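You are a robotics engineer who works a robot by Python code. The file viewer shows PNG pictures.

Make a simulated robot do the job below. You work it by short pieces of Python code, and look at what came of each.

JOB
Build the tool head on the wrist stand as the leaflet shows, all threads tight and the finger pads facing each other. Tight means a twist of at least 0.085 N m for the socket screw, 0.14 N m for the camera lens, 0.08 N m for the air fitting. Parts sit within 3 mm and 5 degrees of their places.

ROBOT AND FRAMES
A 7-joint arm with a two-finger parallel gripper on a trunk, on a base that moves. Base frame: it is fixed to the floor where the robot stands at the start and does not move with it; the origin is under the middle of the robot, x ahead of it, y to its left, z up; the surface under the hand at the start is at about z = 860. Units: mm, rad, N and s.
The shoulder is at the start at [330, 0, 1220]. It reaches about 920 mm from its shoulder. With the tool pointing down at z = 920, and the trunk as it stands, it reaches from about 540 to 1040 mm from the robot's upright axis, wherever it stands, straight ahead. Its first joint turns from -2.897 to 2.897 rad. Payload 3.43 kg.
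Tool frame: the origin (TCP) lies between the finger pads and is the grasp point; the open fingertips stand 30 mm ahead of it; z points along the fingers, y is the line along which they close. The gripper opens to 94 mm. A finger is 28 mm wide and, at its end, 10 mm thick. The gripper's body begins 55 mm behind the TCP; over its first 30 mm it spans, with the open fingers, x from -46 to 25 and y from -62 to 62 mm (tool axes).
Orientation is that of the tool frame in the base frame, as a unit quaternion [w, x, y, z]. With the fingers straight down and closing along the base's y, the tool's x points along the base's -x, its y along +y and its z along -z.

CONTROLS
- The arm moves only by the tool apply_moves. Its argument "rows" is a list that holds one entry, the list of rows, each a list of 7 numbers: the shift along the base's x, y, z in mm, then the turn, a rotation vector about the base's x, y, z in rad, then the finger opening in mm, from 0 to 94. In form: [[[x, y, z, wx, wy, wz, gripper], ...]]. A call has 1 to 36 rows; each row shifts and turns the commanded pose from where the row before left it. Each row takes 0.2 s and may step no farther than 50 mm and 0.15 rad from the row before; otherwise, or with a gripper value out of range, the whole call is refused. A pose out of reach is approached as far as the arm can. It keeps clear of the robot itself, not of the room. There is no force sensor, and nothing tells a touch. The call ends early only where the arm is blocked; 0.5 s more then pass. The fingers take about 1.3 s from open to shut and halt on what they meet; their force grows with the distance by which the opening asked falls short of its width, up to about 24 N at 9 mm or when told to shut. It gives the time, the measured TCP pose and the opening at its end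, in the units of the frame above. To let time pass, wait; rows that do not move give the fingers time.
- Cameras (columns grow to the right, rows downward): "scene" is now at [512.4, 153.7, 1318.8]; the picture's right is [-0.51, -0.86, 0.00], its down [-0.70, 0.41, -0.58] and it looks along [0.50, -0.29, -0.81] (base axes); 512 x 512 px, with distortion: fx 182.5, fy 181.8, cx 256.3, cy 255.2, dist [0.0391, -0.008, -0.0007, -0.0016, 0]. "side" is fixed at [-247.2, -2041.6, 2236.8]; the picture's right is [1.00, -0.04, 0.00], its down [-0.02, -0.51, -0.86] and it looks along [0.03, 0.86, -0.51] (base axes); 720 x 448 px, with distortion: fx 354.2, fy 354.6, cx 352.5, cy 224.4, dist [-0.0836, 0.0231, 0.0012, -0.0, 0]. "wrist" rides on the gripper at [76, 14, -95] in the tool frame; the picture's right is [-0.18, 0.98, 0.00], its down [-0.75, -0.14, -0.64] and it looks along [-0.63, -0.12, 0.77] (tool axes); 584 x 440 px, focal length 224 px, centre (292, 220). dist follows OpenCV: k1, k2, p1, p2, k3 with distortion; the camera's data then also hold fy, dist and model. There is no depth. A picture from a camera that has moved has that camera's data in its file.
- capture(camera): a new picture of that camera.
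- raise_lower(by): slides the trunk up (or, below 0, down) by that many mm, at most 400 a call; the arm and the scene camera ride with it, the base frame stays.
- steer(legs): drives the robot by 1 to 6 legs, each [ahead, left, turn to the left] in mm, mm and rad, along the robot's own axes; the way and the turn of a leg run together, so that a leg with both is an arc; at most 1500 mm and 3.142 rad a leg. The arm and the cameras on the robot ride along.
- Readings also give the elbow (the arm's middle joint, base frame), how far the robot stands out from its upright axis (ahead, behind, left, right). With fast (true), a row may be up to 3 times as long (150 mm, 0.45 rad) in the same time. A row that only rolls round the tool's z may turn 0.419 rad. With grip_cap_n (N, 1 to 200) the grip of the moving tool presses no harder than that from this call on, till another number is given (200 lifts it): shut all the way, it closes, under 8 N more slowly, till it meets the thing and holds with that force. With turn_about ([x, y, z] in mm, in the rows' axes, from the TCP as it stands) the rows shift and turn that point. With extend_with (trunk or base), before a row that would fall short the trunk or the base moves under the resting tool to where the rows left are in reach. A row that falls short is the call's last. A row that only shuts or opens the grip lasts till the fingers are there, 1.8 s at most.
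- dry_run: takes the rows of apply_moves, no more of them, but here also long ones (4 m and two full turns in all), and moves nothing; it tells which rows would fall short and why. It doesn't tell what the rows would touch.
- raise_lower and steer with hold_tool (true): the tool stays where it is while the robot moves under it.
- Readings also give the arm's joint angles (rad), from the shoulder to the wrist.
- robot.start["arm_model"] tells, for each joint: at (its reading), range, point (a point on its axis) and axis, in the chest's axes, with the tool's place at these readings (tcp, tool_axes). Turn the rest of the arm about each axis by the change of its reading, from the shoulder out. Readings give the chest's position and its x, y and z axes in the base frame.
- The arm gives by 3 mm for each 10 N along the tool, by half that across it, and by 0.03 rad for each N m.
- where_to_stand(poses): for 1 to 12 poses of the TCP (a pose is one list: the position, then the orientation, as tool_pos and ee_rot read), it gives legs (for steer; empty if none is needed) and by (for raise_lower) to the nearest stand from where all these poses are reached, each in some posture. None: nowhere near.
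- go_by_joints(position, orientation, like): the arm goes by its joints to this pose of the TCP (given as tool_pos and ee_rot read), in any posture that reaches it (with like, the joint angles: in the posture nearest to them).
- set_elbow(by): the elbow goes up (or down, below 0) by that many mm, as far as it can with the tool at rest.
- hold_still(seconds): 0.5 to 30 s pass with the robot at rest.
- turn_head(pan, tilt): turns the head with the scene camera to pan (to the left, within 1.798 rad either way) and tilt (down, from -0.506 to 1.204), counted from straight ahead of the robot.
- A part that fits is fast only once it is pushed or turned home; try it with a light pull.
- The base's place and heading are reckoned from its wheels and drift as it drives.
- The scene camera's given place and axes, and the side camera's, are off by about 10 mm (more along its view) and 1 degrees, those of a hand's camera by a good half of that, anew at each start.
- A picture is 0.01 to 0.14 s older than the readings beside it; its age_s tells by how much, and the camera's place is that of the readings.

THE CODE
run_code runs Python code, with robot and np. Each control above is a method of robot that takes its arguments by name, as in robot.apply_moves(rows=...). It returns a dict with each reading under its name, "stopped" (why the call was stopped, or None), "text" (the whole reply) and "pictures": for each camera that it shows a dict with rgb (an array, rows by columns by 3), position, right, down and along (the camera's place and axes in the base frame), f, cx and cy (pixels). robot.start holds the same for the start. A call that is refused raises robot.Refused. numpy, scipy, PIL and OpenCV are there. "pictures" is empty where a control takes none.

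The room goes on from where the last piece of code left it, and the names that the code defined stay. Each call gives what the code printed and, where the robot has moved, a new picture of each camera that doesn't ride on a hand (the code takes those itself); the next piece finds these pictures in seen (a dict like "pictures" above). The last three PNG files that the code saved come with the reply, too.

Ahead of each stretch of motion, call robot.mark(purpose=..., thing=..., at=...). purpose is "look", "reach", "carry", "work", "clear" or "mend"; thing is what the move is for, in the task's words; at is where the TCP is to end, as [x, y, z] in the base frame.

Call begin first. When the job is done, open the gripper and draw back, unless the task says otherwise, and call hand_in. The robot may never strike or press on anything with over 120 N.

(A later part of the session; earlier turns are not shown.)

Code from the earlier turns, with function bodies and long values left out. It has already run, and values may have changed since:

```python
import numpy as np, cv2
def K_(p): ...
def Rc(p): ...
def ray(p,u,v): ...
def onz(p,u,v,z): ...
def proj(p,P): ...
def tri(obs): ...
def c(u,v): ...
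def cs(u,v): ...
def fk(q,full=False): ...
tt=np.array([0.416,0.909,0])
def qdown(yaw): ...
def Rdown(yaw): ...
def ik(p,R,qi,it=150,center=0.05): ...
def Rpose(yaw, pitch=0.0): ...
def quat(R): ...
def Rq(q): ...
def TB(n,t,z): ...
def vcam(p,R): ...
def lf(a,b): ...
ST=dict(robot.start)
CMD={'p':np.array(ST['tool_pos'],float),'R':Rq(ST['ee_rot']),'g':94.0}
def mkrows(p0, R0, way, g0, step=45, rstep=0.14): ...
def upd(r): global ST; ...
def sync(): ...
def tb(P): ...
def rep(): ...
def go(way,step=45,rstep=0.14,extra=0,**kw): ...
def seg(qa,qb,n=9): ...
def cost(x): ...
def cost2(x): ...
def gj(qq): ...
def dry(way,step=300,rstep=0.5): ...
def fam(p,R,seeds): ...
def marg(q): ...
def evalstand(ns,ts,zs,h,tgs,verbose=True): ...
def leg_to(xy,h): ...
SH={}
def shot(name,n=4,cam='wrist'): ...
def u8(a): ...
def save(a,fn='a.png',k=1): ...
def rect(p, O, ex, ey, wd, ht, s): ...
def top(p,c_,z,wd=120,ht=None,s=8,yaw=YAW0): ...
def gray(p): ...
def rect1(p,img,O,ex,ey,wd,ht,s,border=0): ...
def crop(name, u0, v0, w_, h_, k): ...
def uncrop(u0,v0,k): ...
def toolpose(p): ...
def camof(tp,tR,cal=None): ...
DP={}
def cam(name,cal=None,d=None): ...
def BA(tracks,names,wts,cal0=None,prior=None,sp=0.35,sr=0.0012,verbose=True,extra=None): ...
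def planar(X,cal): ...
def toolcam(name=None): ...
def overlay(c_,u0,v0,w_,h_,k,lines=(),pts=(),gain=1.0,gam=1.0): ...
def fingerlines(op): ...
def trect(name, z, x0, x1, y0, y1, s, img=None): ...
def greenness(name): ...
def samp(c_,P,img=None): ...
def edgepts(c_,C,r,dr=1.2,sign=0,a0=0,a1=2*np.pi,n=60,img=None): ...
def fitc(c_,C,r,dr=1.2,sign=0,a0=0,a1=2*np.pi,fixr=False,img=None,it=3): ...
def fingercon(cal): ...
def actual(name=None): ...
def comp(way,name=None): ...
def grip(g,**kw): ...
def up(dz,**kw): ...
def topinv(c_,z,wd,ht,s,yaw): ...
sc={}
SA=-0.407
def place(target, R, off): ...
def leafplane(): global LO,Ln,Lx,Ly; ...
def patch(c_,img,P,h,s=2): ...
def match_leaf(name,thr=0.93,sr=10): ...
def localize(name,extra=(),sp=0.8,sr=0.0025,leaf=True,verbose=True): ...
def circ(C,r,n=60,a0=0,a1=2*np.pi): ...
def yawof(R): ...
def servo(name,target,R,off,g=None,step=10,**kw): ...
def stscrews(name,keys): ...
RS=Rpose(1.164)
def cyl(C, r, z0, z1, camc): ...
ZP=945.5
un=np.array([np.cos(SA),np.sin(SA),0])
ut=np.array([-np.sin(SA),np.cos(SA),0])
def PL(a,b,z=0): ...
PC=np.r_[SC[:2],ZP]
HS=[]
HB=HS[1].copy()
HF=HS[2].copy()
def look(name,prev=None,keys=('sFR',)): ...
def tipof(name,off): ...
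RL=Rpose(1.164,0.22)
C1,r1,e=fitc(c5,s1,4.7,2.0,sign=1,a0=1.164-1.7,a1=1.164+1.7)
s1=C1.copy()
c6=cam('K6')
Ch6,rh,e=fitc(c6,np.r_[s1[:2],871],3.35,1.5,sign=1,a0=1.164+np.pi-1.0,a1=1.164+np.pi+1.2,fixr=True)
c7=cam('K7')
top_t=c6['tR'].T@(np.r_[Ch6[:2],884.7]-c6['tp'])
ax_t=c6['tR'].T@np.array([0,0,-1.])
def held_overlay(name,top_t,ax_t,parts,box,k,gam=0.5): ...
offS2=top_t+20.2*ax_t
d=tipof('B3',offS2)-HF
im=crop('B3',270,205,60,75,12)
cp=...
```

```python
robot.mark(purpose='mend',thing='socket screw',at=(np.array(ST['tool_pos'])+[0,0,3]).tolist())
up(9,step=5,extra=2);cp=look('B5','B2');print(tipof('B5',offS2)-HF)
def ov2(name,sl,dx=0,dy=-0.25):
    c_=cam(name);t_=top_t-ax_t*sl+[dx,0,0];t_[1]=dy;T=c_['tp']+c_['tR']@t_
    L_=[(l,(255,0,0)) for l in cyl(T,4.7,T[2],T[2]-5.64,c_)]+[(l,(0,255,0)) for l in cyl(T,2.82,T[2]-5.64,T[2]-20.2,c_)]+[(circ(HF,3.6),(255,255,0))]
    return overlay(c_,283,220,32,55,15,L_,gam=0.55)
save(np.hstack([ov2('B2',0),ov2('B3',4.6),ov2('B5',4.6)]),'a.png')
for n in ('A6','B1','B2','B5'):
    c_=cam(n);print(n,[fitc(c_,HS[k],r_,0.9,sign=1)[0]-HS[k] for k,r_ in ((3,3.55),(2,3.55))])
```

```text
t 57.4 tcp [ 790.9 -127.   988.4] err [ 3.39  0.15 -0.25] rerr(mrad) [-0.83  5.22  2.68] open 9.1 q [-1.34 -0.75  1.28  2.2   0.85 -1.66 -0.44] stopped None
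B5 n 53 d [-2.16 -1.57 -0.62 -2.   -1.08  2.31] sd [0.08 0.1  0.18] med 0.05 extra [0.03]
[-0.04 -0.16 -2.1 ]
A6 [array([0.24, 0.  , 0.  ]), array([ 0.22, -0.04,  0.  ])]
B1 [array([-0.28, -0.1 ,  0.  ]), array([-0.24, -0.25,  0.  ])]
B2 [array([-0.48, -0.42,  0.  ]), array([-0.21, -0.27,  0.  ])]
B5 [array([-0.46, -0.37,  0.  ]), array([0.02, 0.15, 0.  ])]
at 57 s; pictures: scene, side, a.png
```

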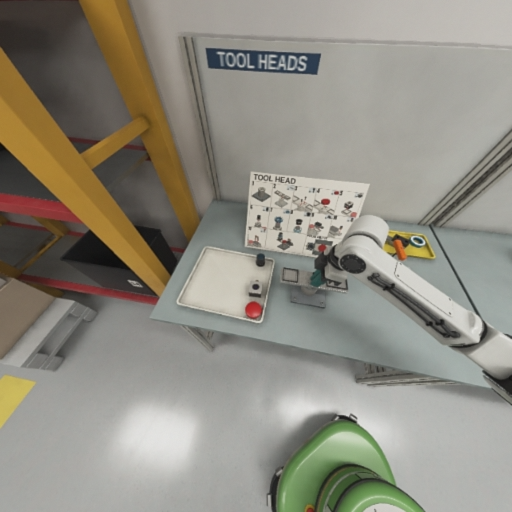

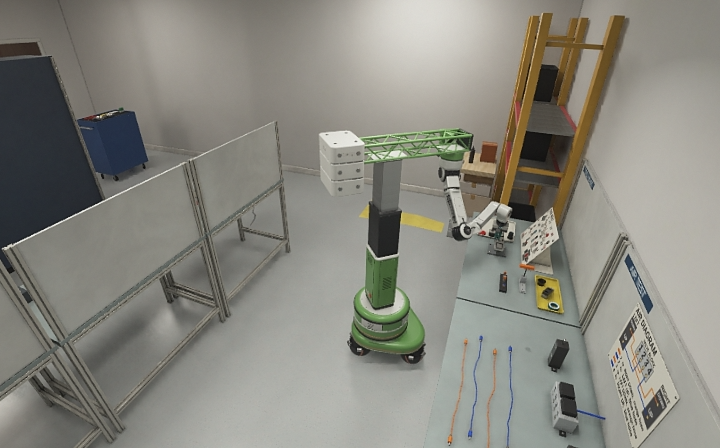

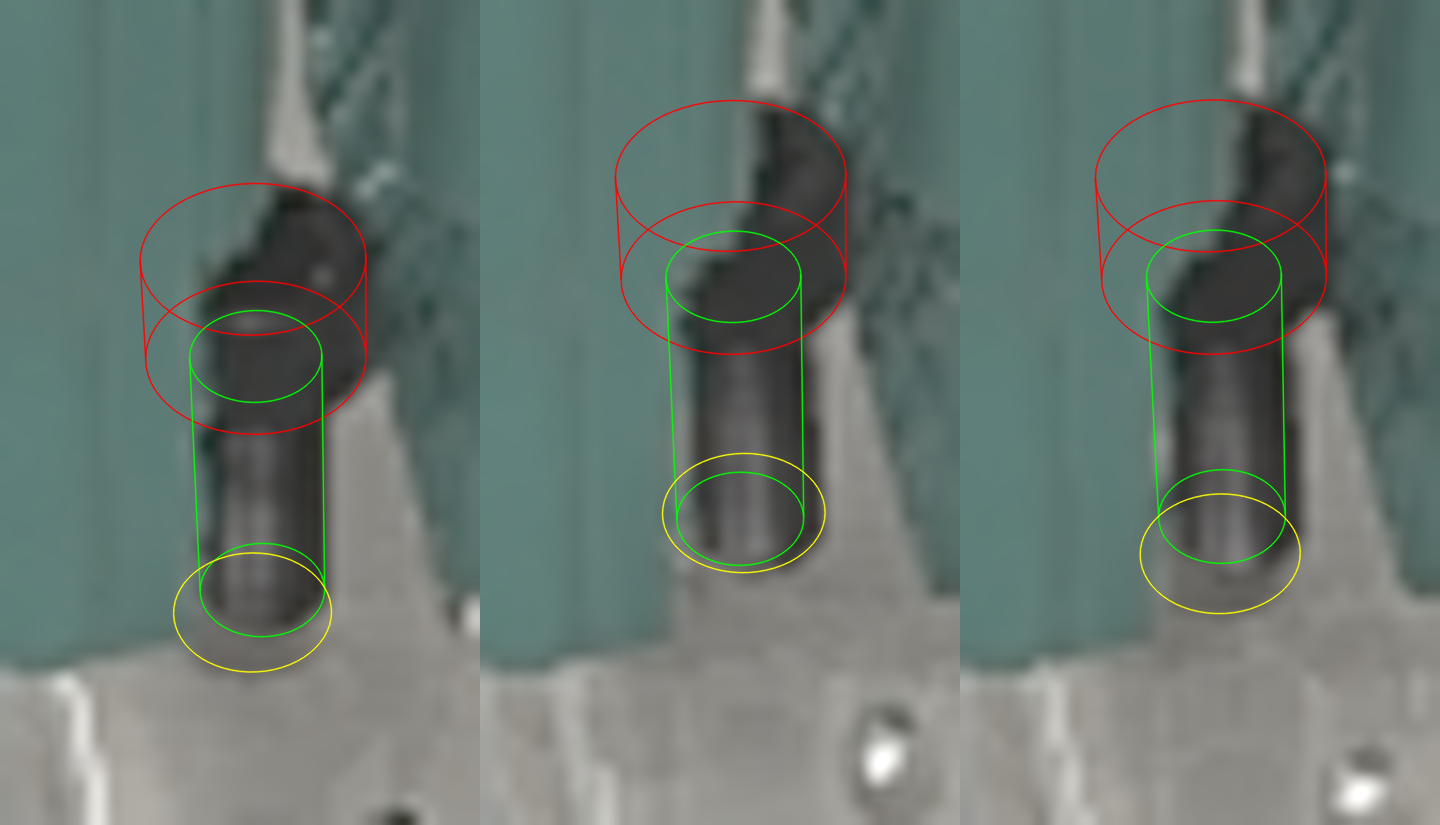

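```python
c3=cam('B3');C,rr,e=fitc(c3,HF+un*0.7-ut*0.7,2.8,0.8,sign=1,a0=1.164+np.pi-1.2,a1=1.164+np.pi+1.3,fixr=True);print(C-HF,e)
offS2b=c3['tR'].T@(C-c3['tp']);print(offS2b,offS2-4.6*ax_t)
# hole as seen from this side
HF2=HF+np.array([-0.25,-0.25,0]);print(tipof('B5',offS2b)-HF2)
prev='B5'
for k,zz in enumerate((1.2,0.4)):
    servo(prev,HF2+[0,0,zz],RL,offS2b,step=4,extra=2);n='B6%d'%k;look(n,prev);prev=n;d=tipof(n,offS2b)-HF2;print('off',d)
    if np.hypot(*d[:2])<0.35: break
def ov3(name):
    c_=cam(name);T=tipof(name,offS2b)
    return overlay(c_,283,220,32,55,15,[(circ(T,2.8),(0,255,0)),(circ(HF2,3.55),(255,255,0))],gam=0.55)
save(np.hstack([ov3('B3'),ov3('B5'),ov3(prev)]),'a.png')
```

```text
[-0.03 -1.19  0.  ] 0.08289154628157577
[ 4.38 -0.78 39.42] [ 3.09 -0.26 40.36]
[ 0.14 -1.46  3.15]
t 58.1 tcp [ 788.6 -126.1  987.1] err [ 1.46 -0.24  0.42] rerr(mrad) [1.63 1.05 2.  ] open 9.1 q [-1.33 -0.75  1.27  2.21  0.84 -1.65 -0.44] stopped None
B60 n 51 d [-1.22 -1.47 -0.05 -0.09 -1.68  2.39] sd [0.08 0.1  0.18] med 0.06 extra [0.03]
off [-0.45  0.03  2.23]
t 58.8 tcp [ 789.6 -125.6  985. ] err [1.85 0.21 0.14] rerr(mrad) [4.97 4.84 6.07] open 9.1 q [-1.33 -0.75  1.28  2.2   0.85 -1.65 -0.45] stopped None
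B61 n 50 d [-1.15 -1.97 -1.08 -2.15  0.54  1.68] sd [0.08 0.1  0.18] med 0.06 extra [0.02]
off [-0.2   0.11 -0.38]
at 59 s; pictures: scene, side, a.png
```

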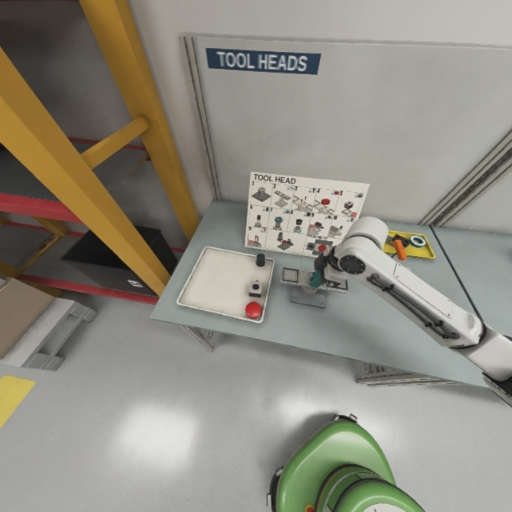

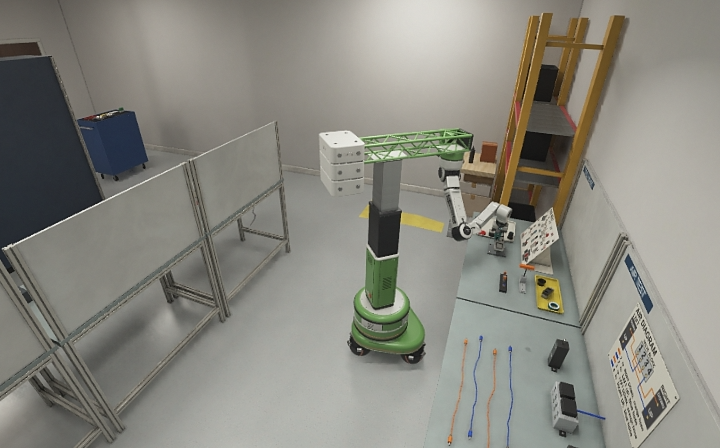

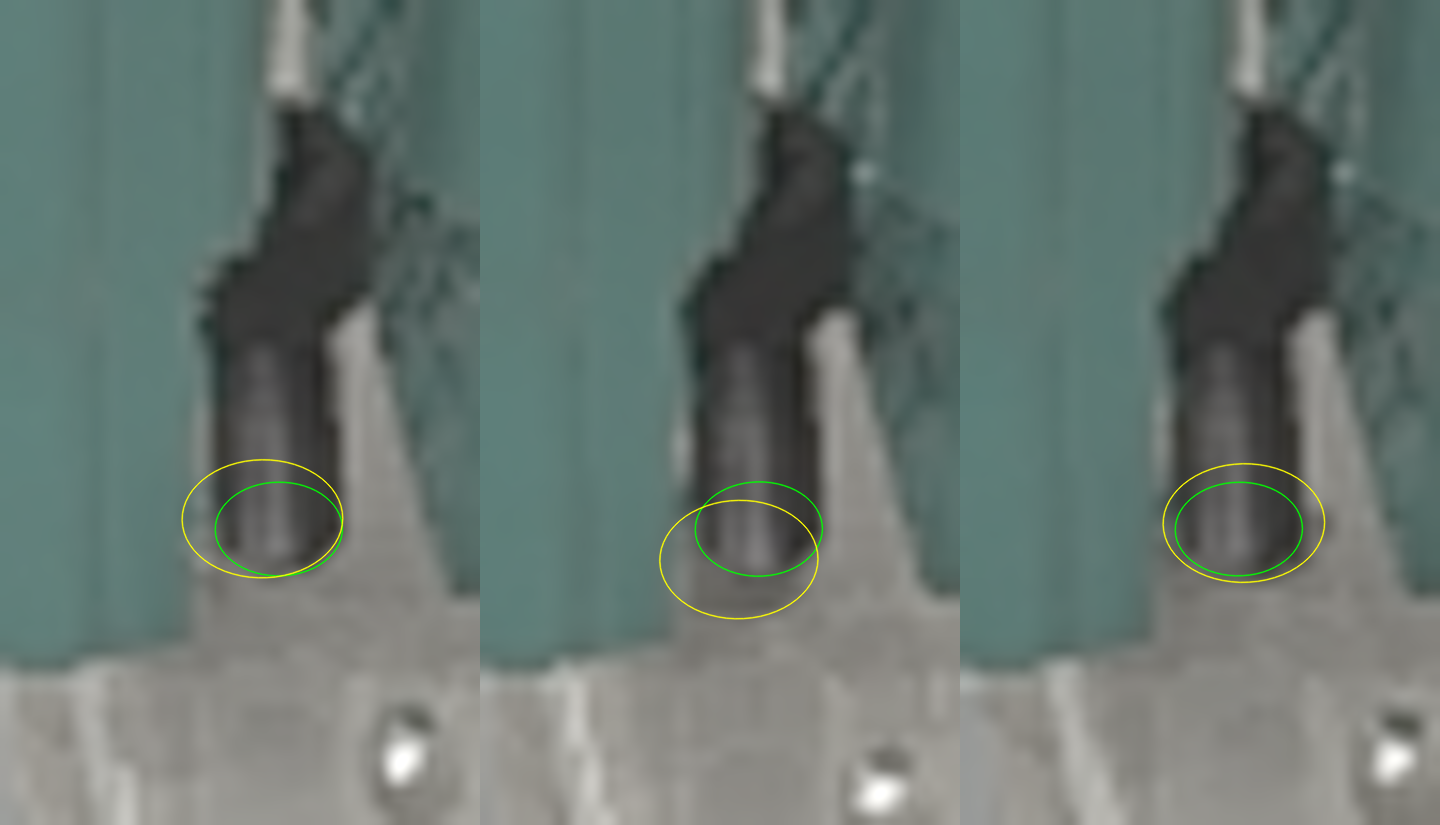

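```python
robot.mark(purpose='carry',thing='socket screw',at=(np.array(ST['tool_pos'])-[0,0,5]).tolist())
up(-4.8,step=1.6,extra=2);look('B7',prev);d=tipof('B7',offS2b)-HF2;print('off',d)
im=np.hstack([ov3(prev),ov3('B7')]);save(im,'b.png')
```

```text
t 59.9 tcp [ 789.3 -125.6  979.1] err [ 1.55  0.21 -0.96] rerr(mrad) [4.97 4.84 6.07] open 9.1 q [-1.33 -0.74  1.26  2.19  0.84 -1.64 -0.45] stopped None
B7 n 47 d [-0.85 -1.73  0.16  0.13 -1.74 -0.36] sd [0.08 0.1  0.19] med 0.07 extra [0.02]
off [ 0.    0.11 -5.6 ]
at 60 s; pictures: scene, side, b.png
```

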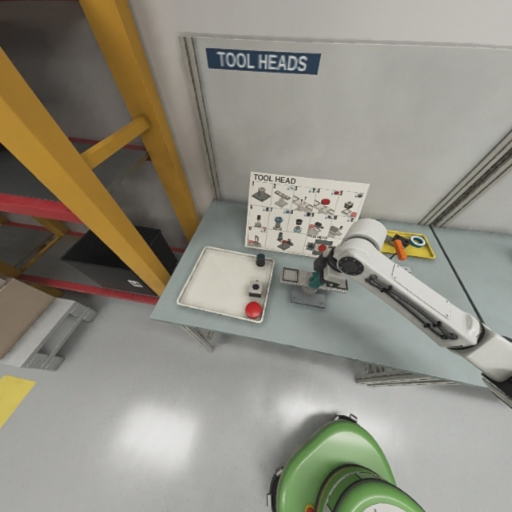

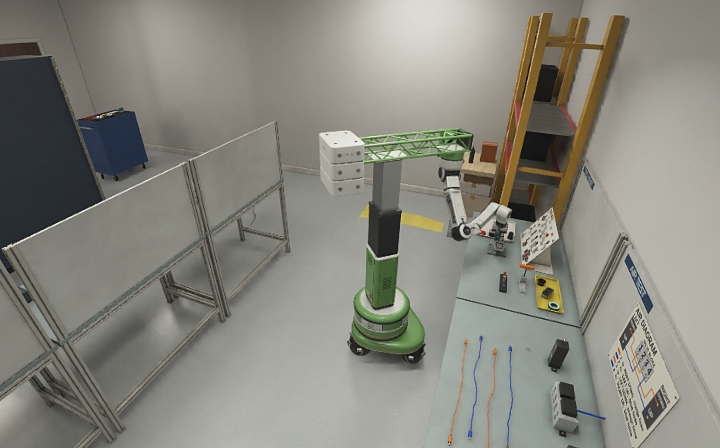

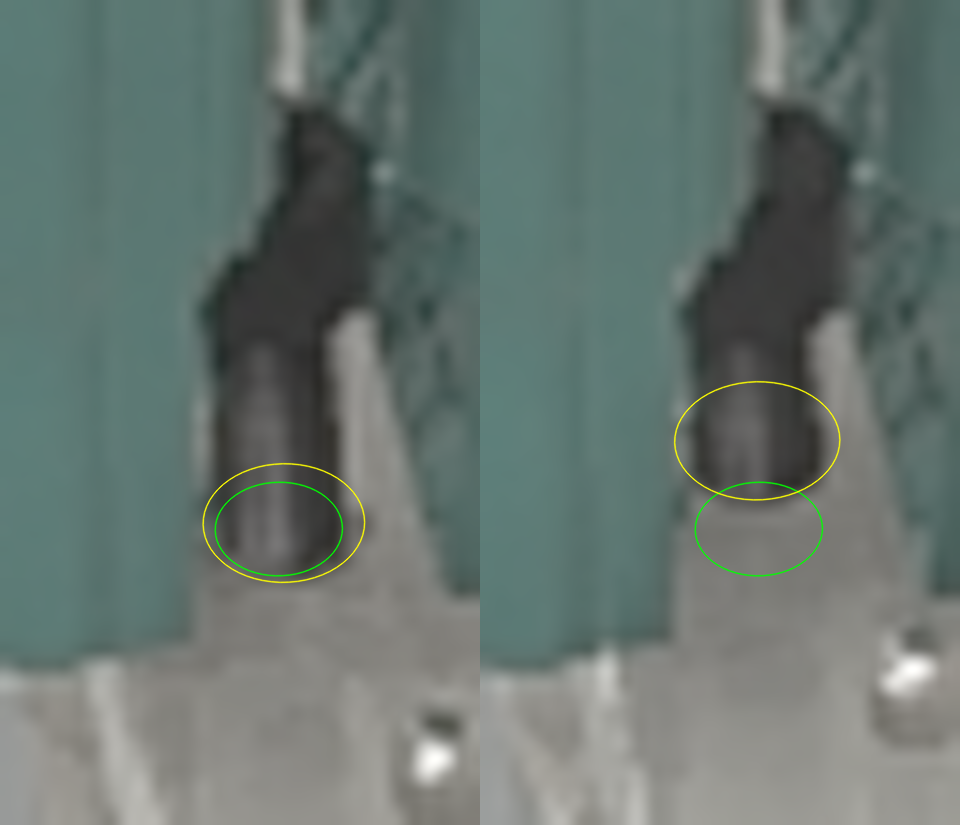

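```python
robot.mark(purpose='clear',thing='socket screw',at=(PC+[0,0,55]).tolist())
grip(20);go([(CMD['p']+[0,0,14],None,None),(PC+ut*4+[0,0,52],RS,70)],step=22,extra=3);shot('B4',n=12);DP['B4']=DP['A6'].copy();localize('B4',stscrews('B4',['sFR']));cp=cam('B4')
save(overlay(cp,240,225,120,80,12,[(l,(0,255,0)) for H in (HB,HF) for l in cyl(H,4.7,ZP+3.2,ZP+8.8,cp)],gam=0.55),'a.png')
def hexview(name,C,s=40,yaw=SA+np.pi/2,lo=5,hi=60):
    im=top(cam(name),C,C[2],14,14,s,yaw).mean(2);return np.repeat(((im-lo)/(hi-lo)*255)[...,None],3,2)
save(np.hstack([hexview('B4',H+[0,0,8.8]) for H in (HF,HB)]),'b.png')
```

```text
t 60.7 tcp [ 789.5 -125.6  979.5] err [ 1.75  0.21 -0.56] rerr(mrad) [4.97 4.84 6.07] open 19.9 q [-1.33 -0.74  1.27  2.19  0.84 -1.64 -0.45] stopped None
t 62.0 tcp [ 811.  -126.7  997.1] err [ 0.38 -0.01 -0.4 ] rerr(mrad) [-0.53  4.44  0.91] open 70.1 q [-1.57 -0.84  1.35  2.13  0.84 -1.79 -0.3 ] stopped None
B4 n 35 d [-0.32 -0.77 -0.22 -0.99 -1.34  1.53] sd [0.13 0.12 0.2 ] med 0.05 extra [0.02]
at 62 s; pictures: scene, side, a.png, b.png
```

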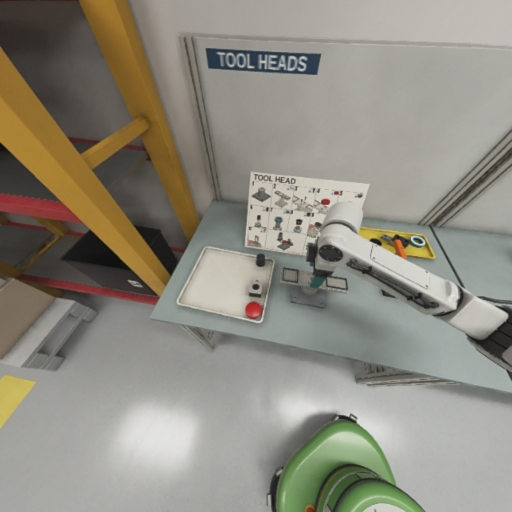

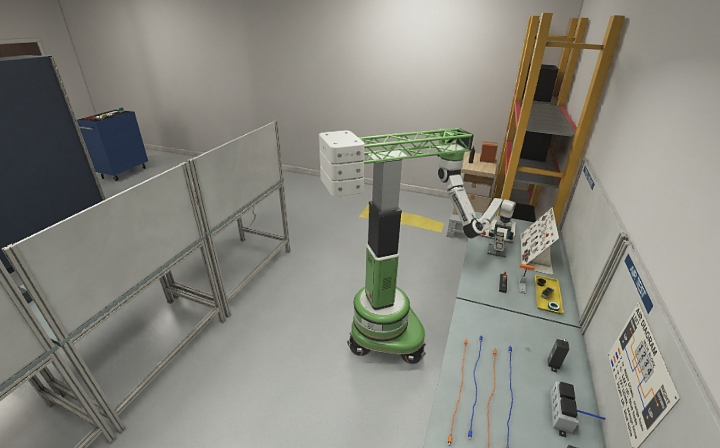

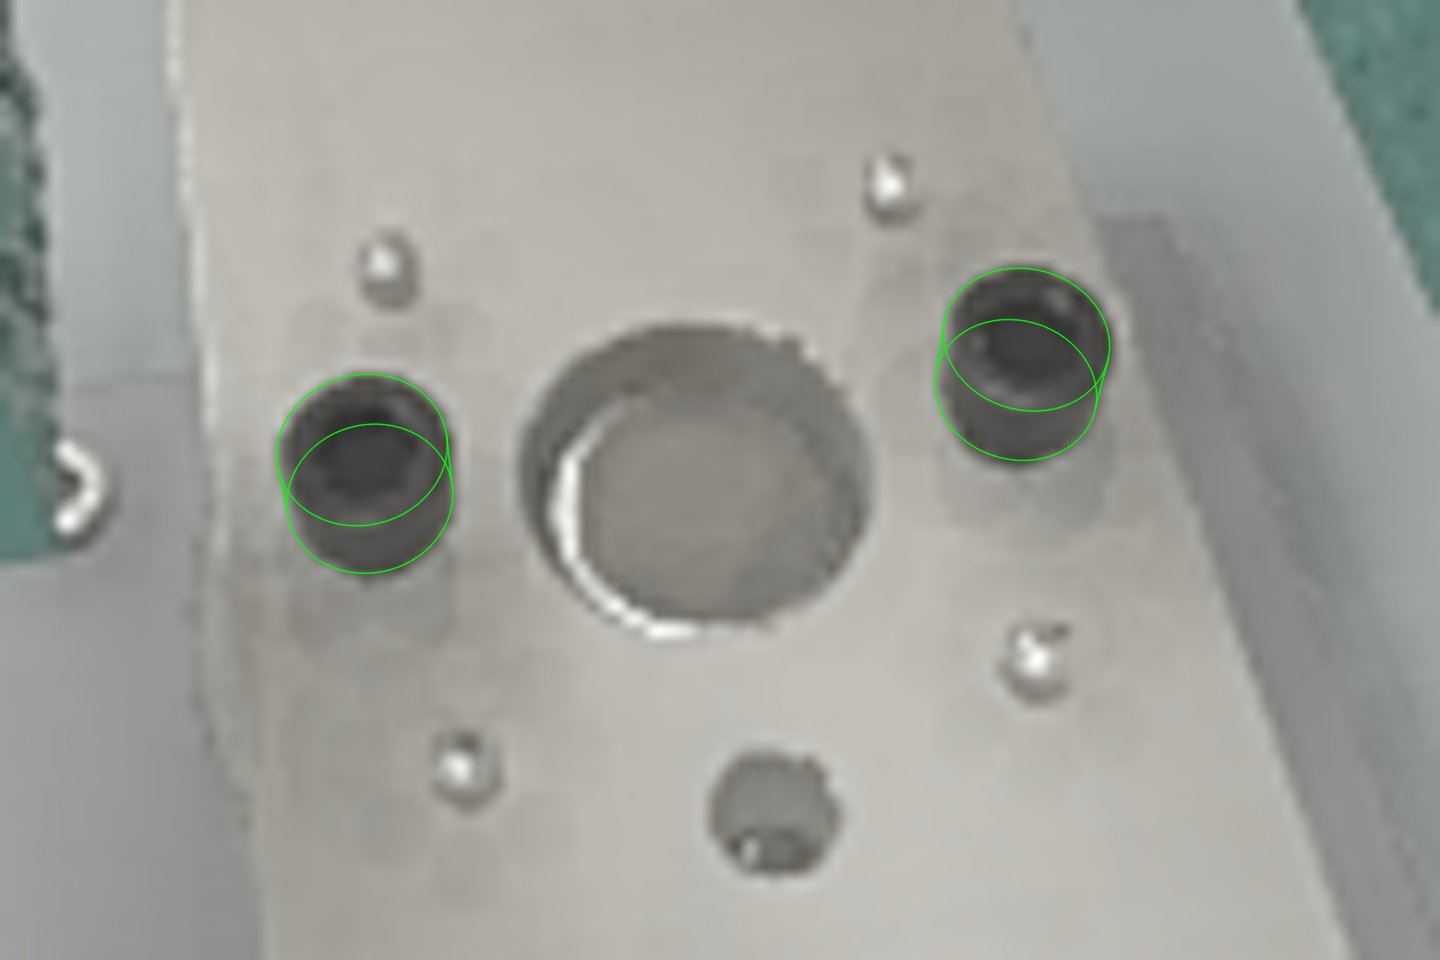

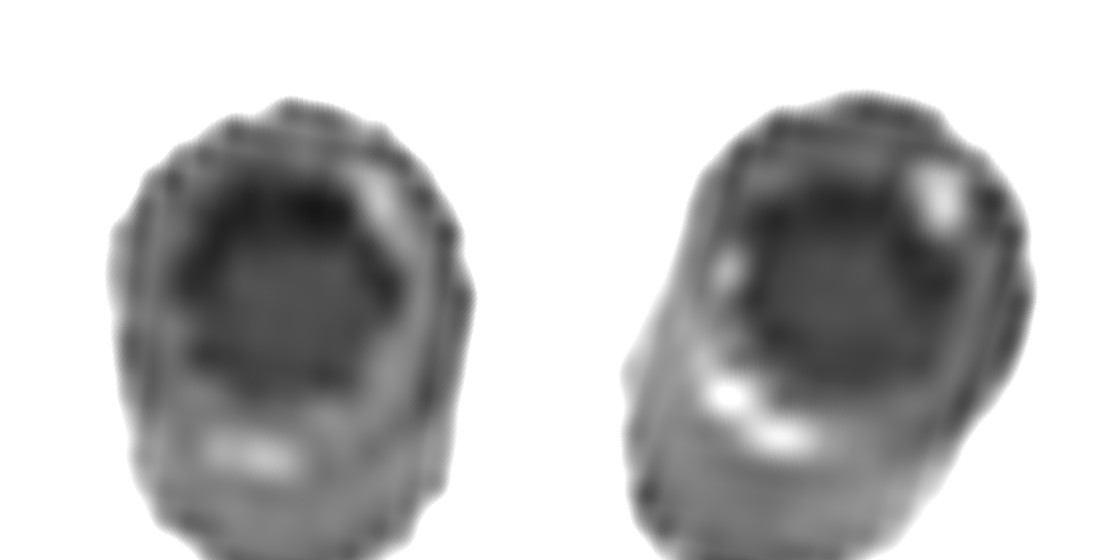

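```python
KT=np.array([841.5,-460.2,984.7]);RK=Rpose(-0.41)
robot.mark(purpose='reach',thing='hex key',at=[841.5,-460.2,954])
go([(TB(820,150,1040),Rpose(0.85),60),(KT+[0,0,62]+tt*25,Rpose(-0.3),40),(KT+[0,0,42]-[1,0,0],RK,40)],extra=2);shot('Y1');localize('Y1')
c_=cam('Y1');save(SH['Y1']['rgb'][::-1,::-1],'a.png',2);save(top(c_,KT,981,60,120,8,yaw=-0.41),'b.png')
```

```text
t 65.1 tcp [ 842.6 -461.1 1026.7] err [ 2.1 -0.9  0. ] rerr(mrad) [ 0.    0.   -0.87] open 40.0 q [-1.48 -0.97  1.81  1.48  0.95 -1.71  0.41] stopped None
Y1 n 17 d [-0.99 -0.82 -0.24  3.08  2.16  0.58] sd [0.45 0.25 0.53] med 0.09 extra []
at 65 s; pictures: scene, side, a.png, b.png
```

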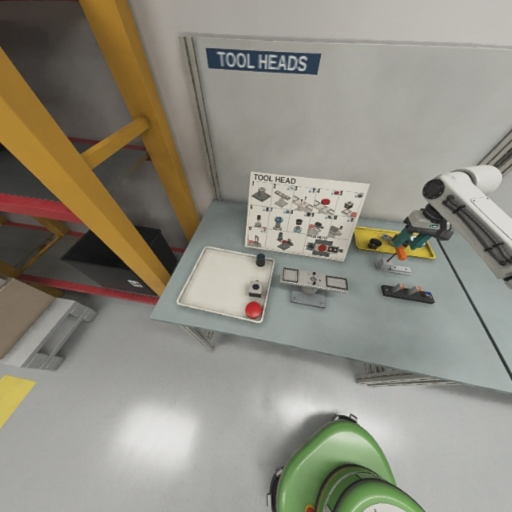

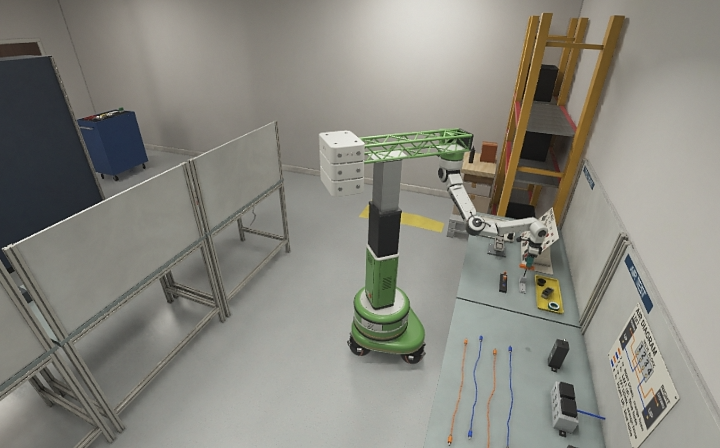

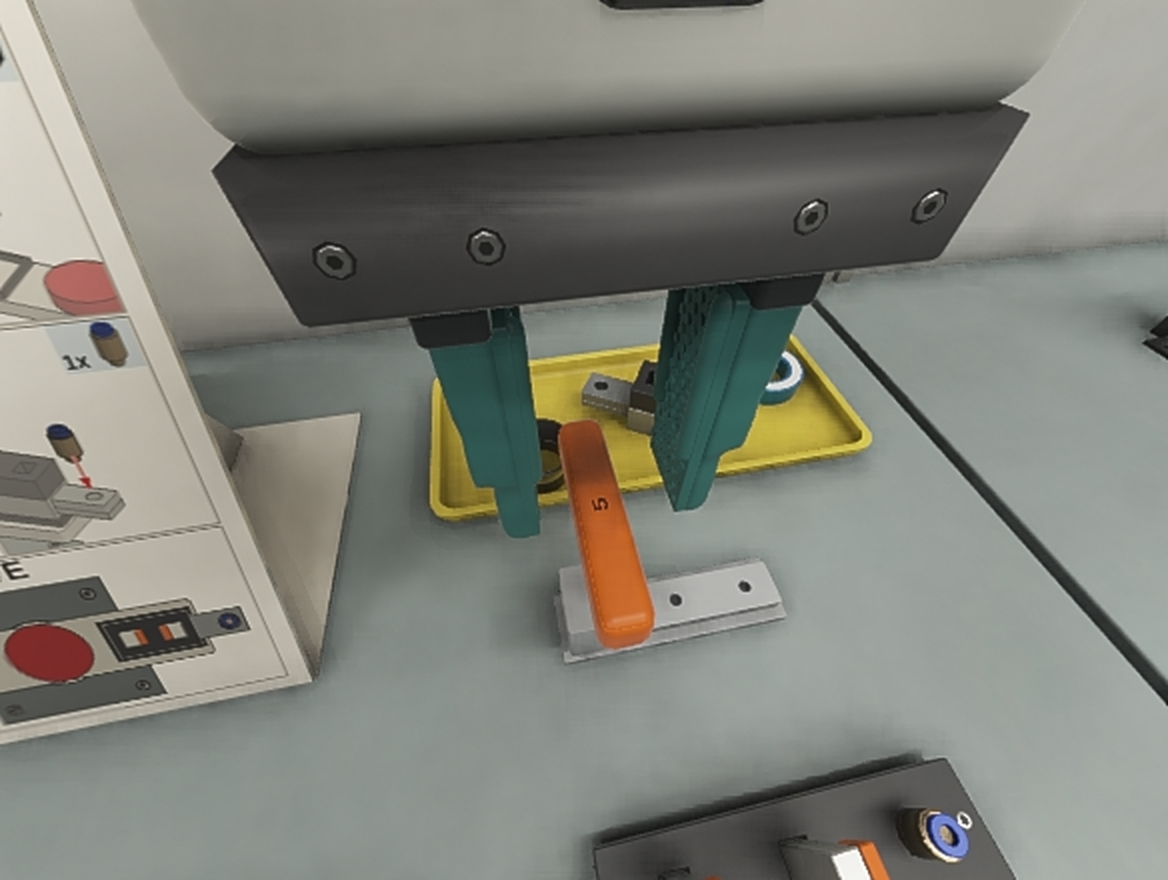

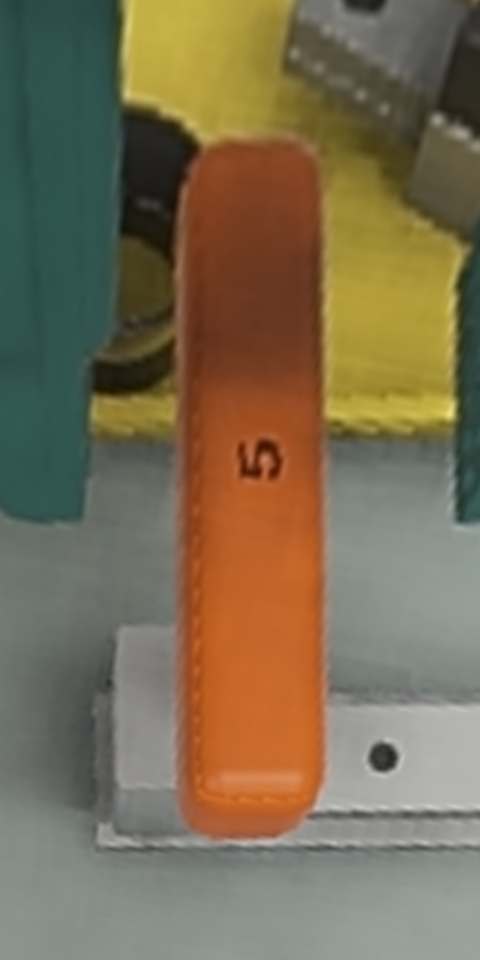

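```python
ti=topinv(KT,981,60,120,8,-0.41);uvm=proj(c_,ti(259,461))[0]
Pm,e=tri([(c_,*uvm),(cam('K1'),*uncrop(262,160,7)(348,122)),(cam('S1'),*uncrop(430,85,8)(766,186))]);print(Pm,e,onz(c_,*uvm,984.7))
KT=onz(c_,*uvm,Pm[2]);KHOME=np.r_[KT[:2],955.0]
go(comp([(KHOME+[0,0,25],RK,34,25),(KHOME,RK,34,13)],'Y1'),extra=2);shot('Y2')
grip(0);shot('Y3');KCMD=(CMD['p'].copy(),CMD['R'].copy());KACT=actual()
robot.mark(purpose='carry',thing='hex key',at=(HB+[0,0,100]).tolist())
up(55,step=14,extra=2);shot('Y4')
save(np.hstack([crop(n,240,130,130,220,3.6) for n in ('Y2','Y3','Y4')]),'a.png')
save(np.hstack([crop(n,270,280,45,55,12) for n in ('Y2','Y3','Y4')]),'b.png')
```

```text
[ 840.7  -461.28  984.86] [array([ 0.69, -0.53]), array([-0.37, -0.31]), array([-0.58,  0.37])] [ 840.86 -461.97  984.7 ]
t 66.4 tcp [ 841.7 -461.3  953.5] err [ 2.03 -0.78 -1.36] rerr(mrad) [ 0.09 -5.61 -1.39] open 34.2 q [-1.5  -0.9   1.76  1.34  0.87 -1.57  0.34] stopped None
t 67.2 tcp [ 840.7 -460.9  955.4] err [ 1.03 -0.38  0.54] rerr(mrad) [ 2.46 -4.06 -1.39] open 21.7 q [-1.5  -0.9   1.76  1.34  0.87 -1.57  0.35] stopped None
t 68.5 tcp [ 841.4 -460.8 1009.2] err [ 1.73 -0.28 -0.66] rerr(mrad) [ 0.5  -3.66 -1.39] open 21.7 q [-1.48 -0.95  1.8   1.45  0.92 -1.68  0.39] stopped None
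at 69 s; pictures: scene, side, a.png, b.png
```

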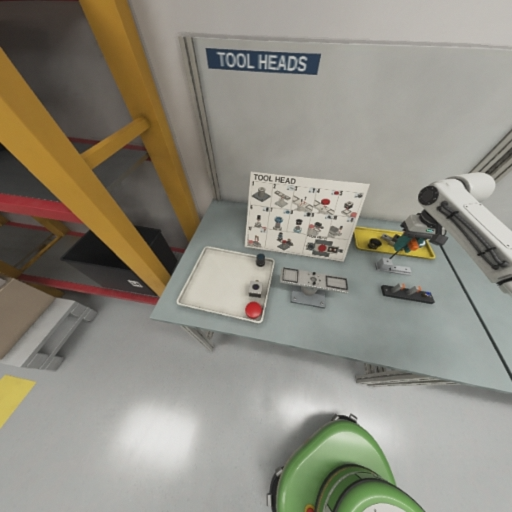

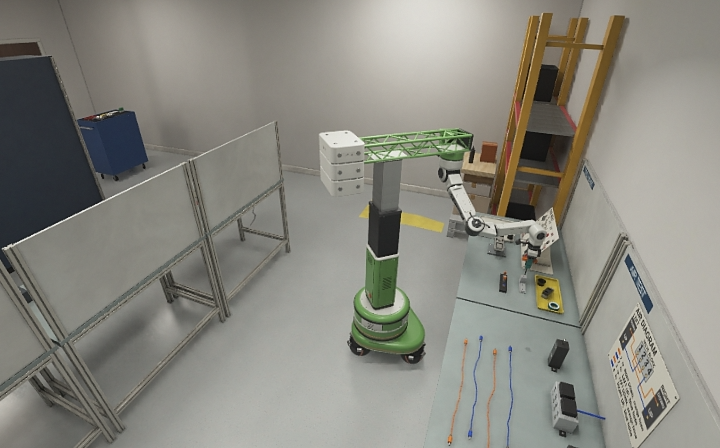

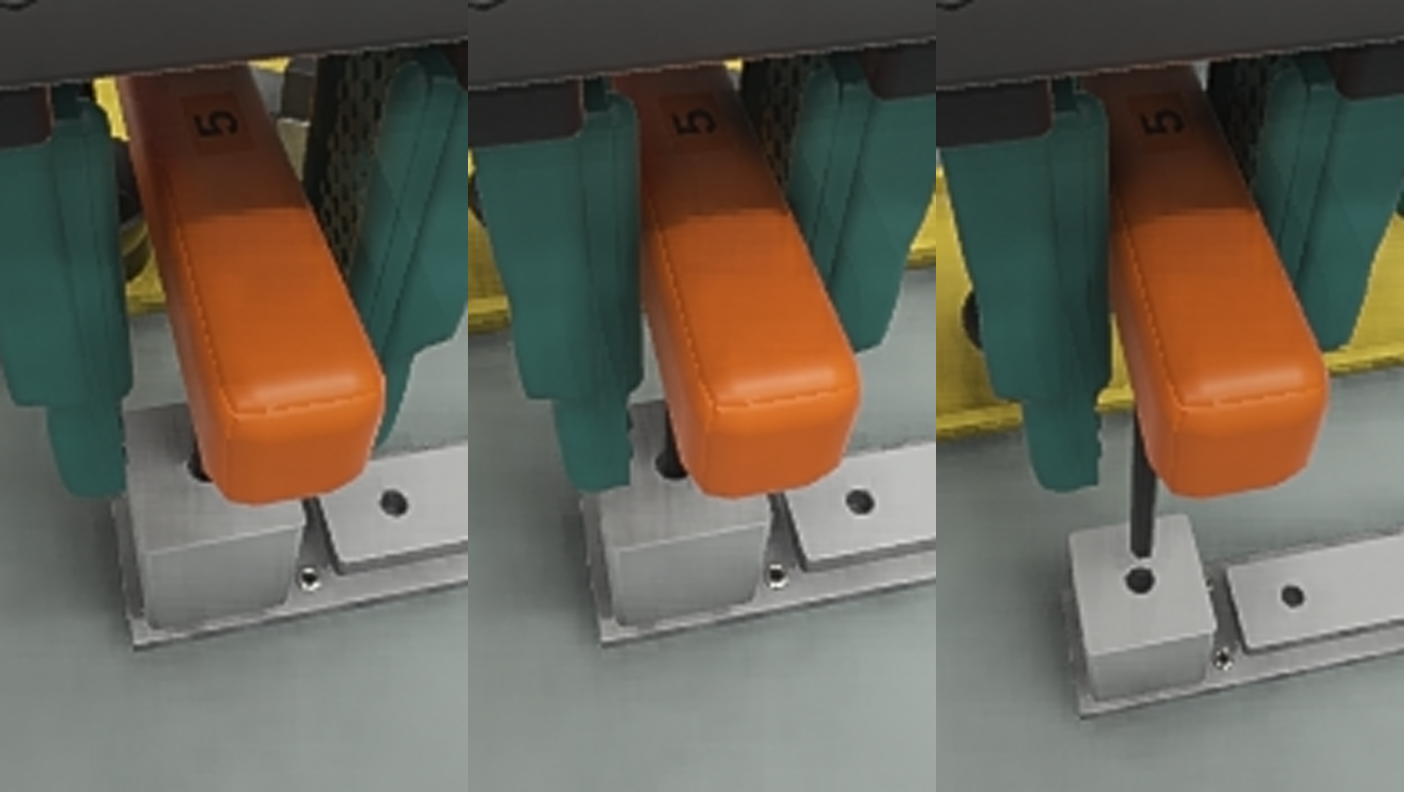

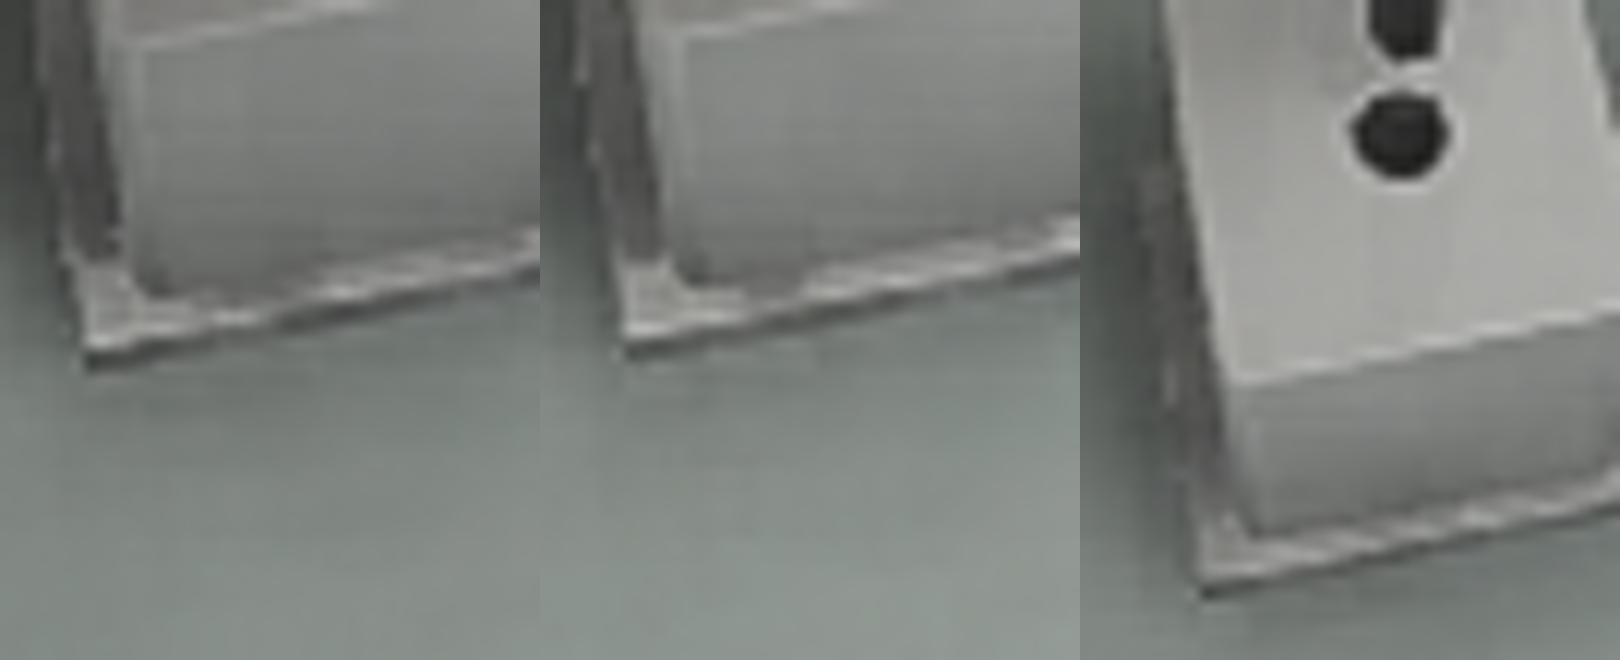

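```python
for n in ('Y2','Y3','Y4'): DP[n]=DP['Y1'].copy()
localize('Y4');c4=cam('Y4');G=uncrop(240,130,3.6)
KH,rh,e=fitc(c4,onz(c4,*G(1140-936,580),902.9),3.3,0.9,sign=1);print('hole',KH,rh,e)
c3=cam('Y3');zt=(c3['tR'].T@(KH-c3['tp']))[2];tc=toolcam('Y3')
Hh=fitc(tc,onz(tc,*G(672-468,463),zt),rh,0.9,sign=1,a0=-0.9,a1=2.0,fixr=True);print('hole in tool',Hh)
zm=(c3['tR'].T@(KT-c3['tp']))[2];print('mark in tool',onz(tc,*G(695-468,122),zm),onz(toolcam(),*G(1163-936,121),zm))
tc=toolcam('Y4')
for z in (88,90,92,94): print(z,fitc(tc,onz(tc,*G(1142-936,548),z),2.5,0.9,sign=1,a0=-1.4,a1=1.6,fixr=True))
def hexa(C,af,a): an=a+np.arange(7)*np.pi/3;return np.array(C,float)+af/np.sqrt(3)*np.c_[np.cos(an),np.sin(an),0*an]
save(overlay(tc,282,255,30,45,22,[hexa([0,0,92],4.7,0),np.array([[0,0,20],[0,0,92.]])],gam=0.6),'a.png')
```

```text
Y4 n 16 d [-0.45 -1.88  0.29  2.91  0.97  0.66] sd [0.46 0.23 0.51] med 0.12 extra []
hole [ 841.02 -461.78  902.9 ] 3.429123028773006 0.05333477858335289
hole in tool (array([-0.33,  1.11, 51.81]), np.float64(3.429123028773006), 0.0943333457930105)
mark in tool [  0.3   -0.3  -30.15] [  0.11  -0.34 -30.15]
88 (array([ 0.98,  0.77, 88.  ]), 2.5, 0.09328357279045418)
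90 (array([ 0.13,  0.56, 90.  ]), 2.5, 0.09651029035760535)
92 (array([-0.72,  0.36, 92.  ]), 2.5, 0.08975000078415674)
94 (array([-1.57,  0.15, 94.  ]), 2.5, 0.08968812110258684)
at 69 s; pictures: a.png
```

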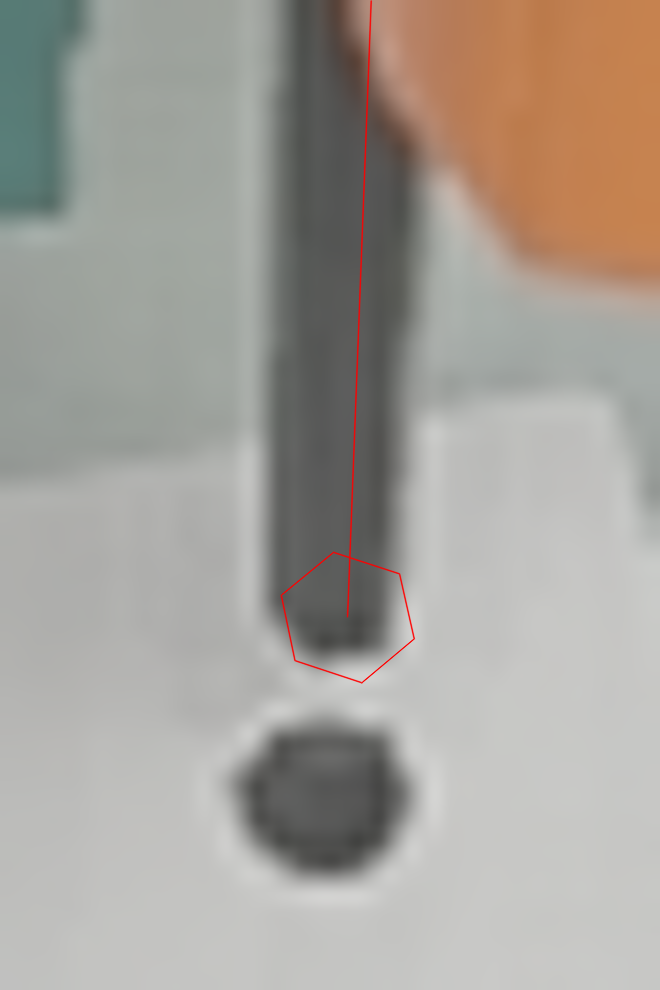

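```python
offK=np.array([-0.15,0.5,90.7]);YS=3.45
def arc(p0,p1,y0,y1,n,g=None):
    return [(np.array(p0)+(np.array(p1)-p0)*(i+1)/n,Rpose(y0+(y1-y0)*(i+1)/n),g) for i in range(n)]
TOPB=HB+[0,0,8.8];TOPF=HF+[0,0,8.8]
sc['sFL']=(sc['sBL'][0]+sc['sFR'][0]-sc['sBR'][0],)
pa=CMD['p'].copy();pb=TB(900,0,1075);pc_=place(TOPB+[0,0,22],Rpose(YS),offK);pd=place(TOPB+[0,0,6],Rpose(YS),offK)-[1,0,0]
way=arc(pa,pb,-0.41,0.55,7)+arc(pb,pc_,0.55,YS-0.27,19)+arc(pc_,pd,YS-0.27,YS,2)
dry(way[::3]+[way[-1]])
robot.mark(purpose='carry',thing='hex key',at=pd.tolist())
go(way,extra=2);shot('Z1',n=8);save(SH['Z1']['rgb'][::-1,::-1],'a.png',2)
cp=cam('Z1');save(overlay(cp,245,240,110,100,10,[circ(HS[0],10.45),circ(HS[3],3.55),circ(TOPB,4.7),circ(TOPF,4.7),(circ(tipof('Z1',offK),2.4),(0,255,0))],gam=0.7),'b.png')
```

```text
11 every row is in reach
t 74.6 tcp [ 826.7 -138.8 1052.1] err [ 1.71 -0.74  1.1 ] rerr(mrad) [ 1.67  2.28 -1.13] open 21.7 q [-1.63 -1.05  1.41  2.18  1.05 -1.75 -2.48] stopped None
at 75 s; pictures: scene, side, a.png, b.png
```

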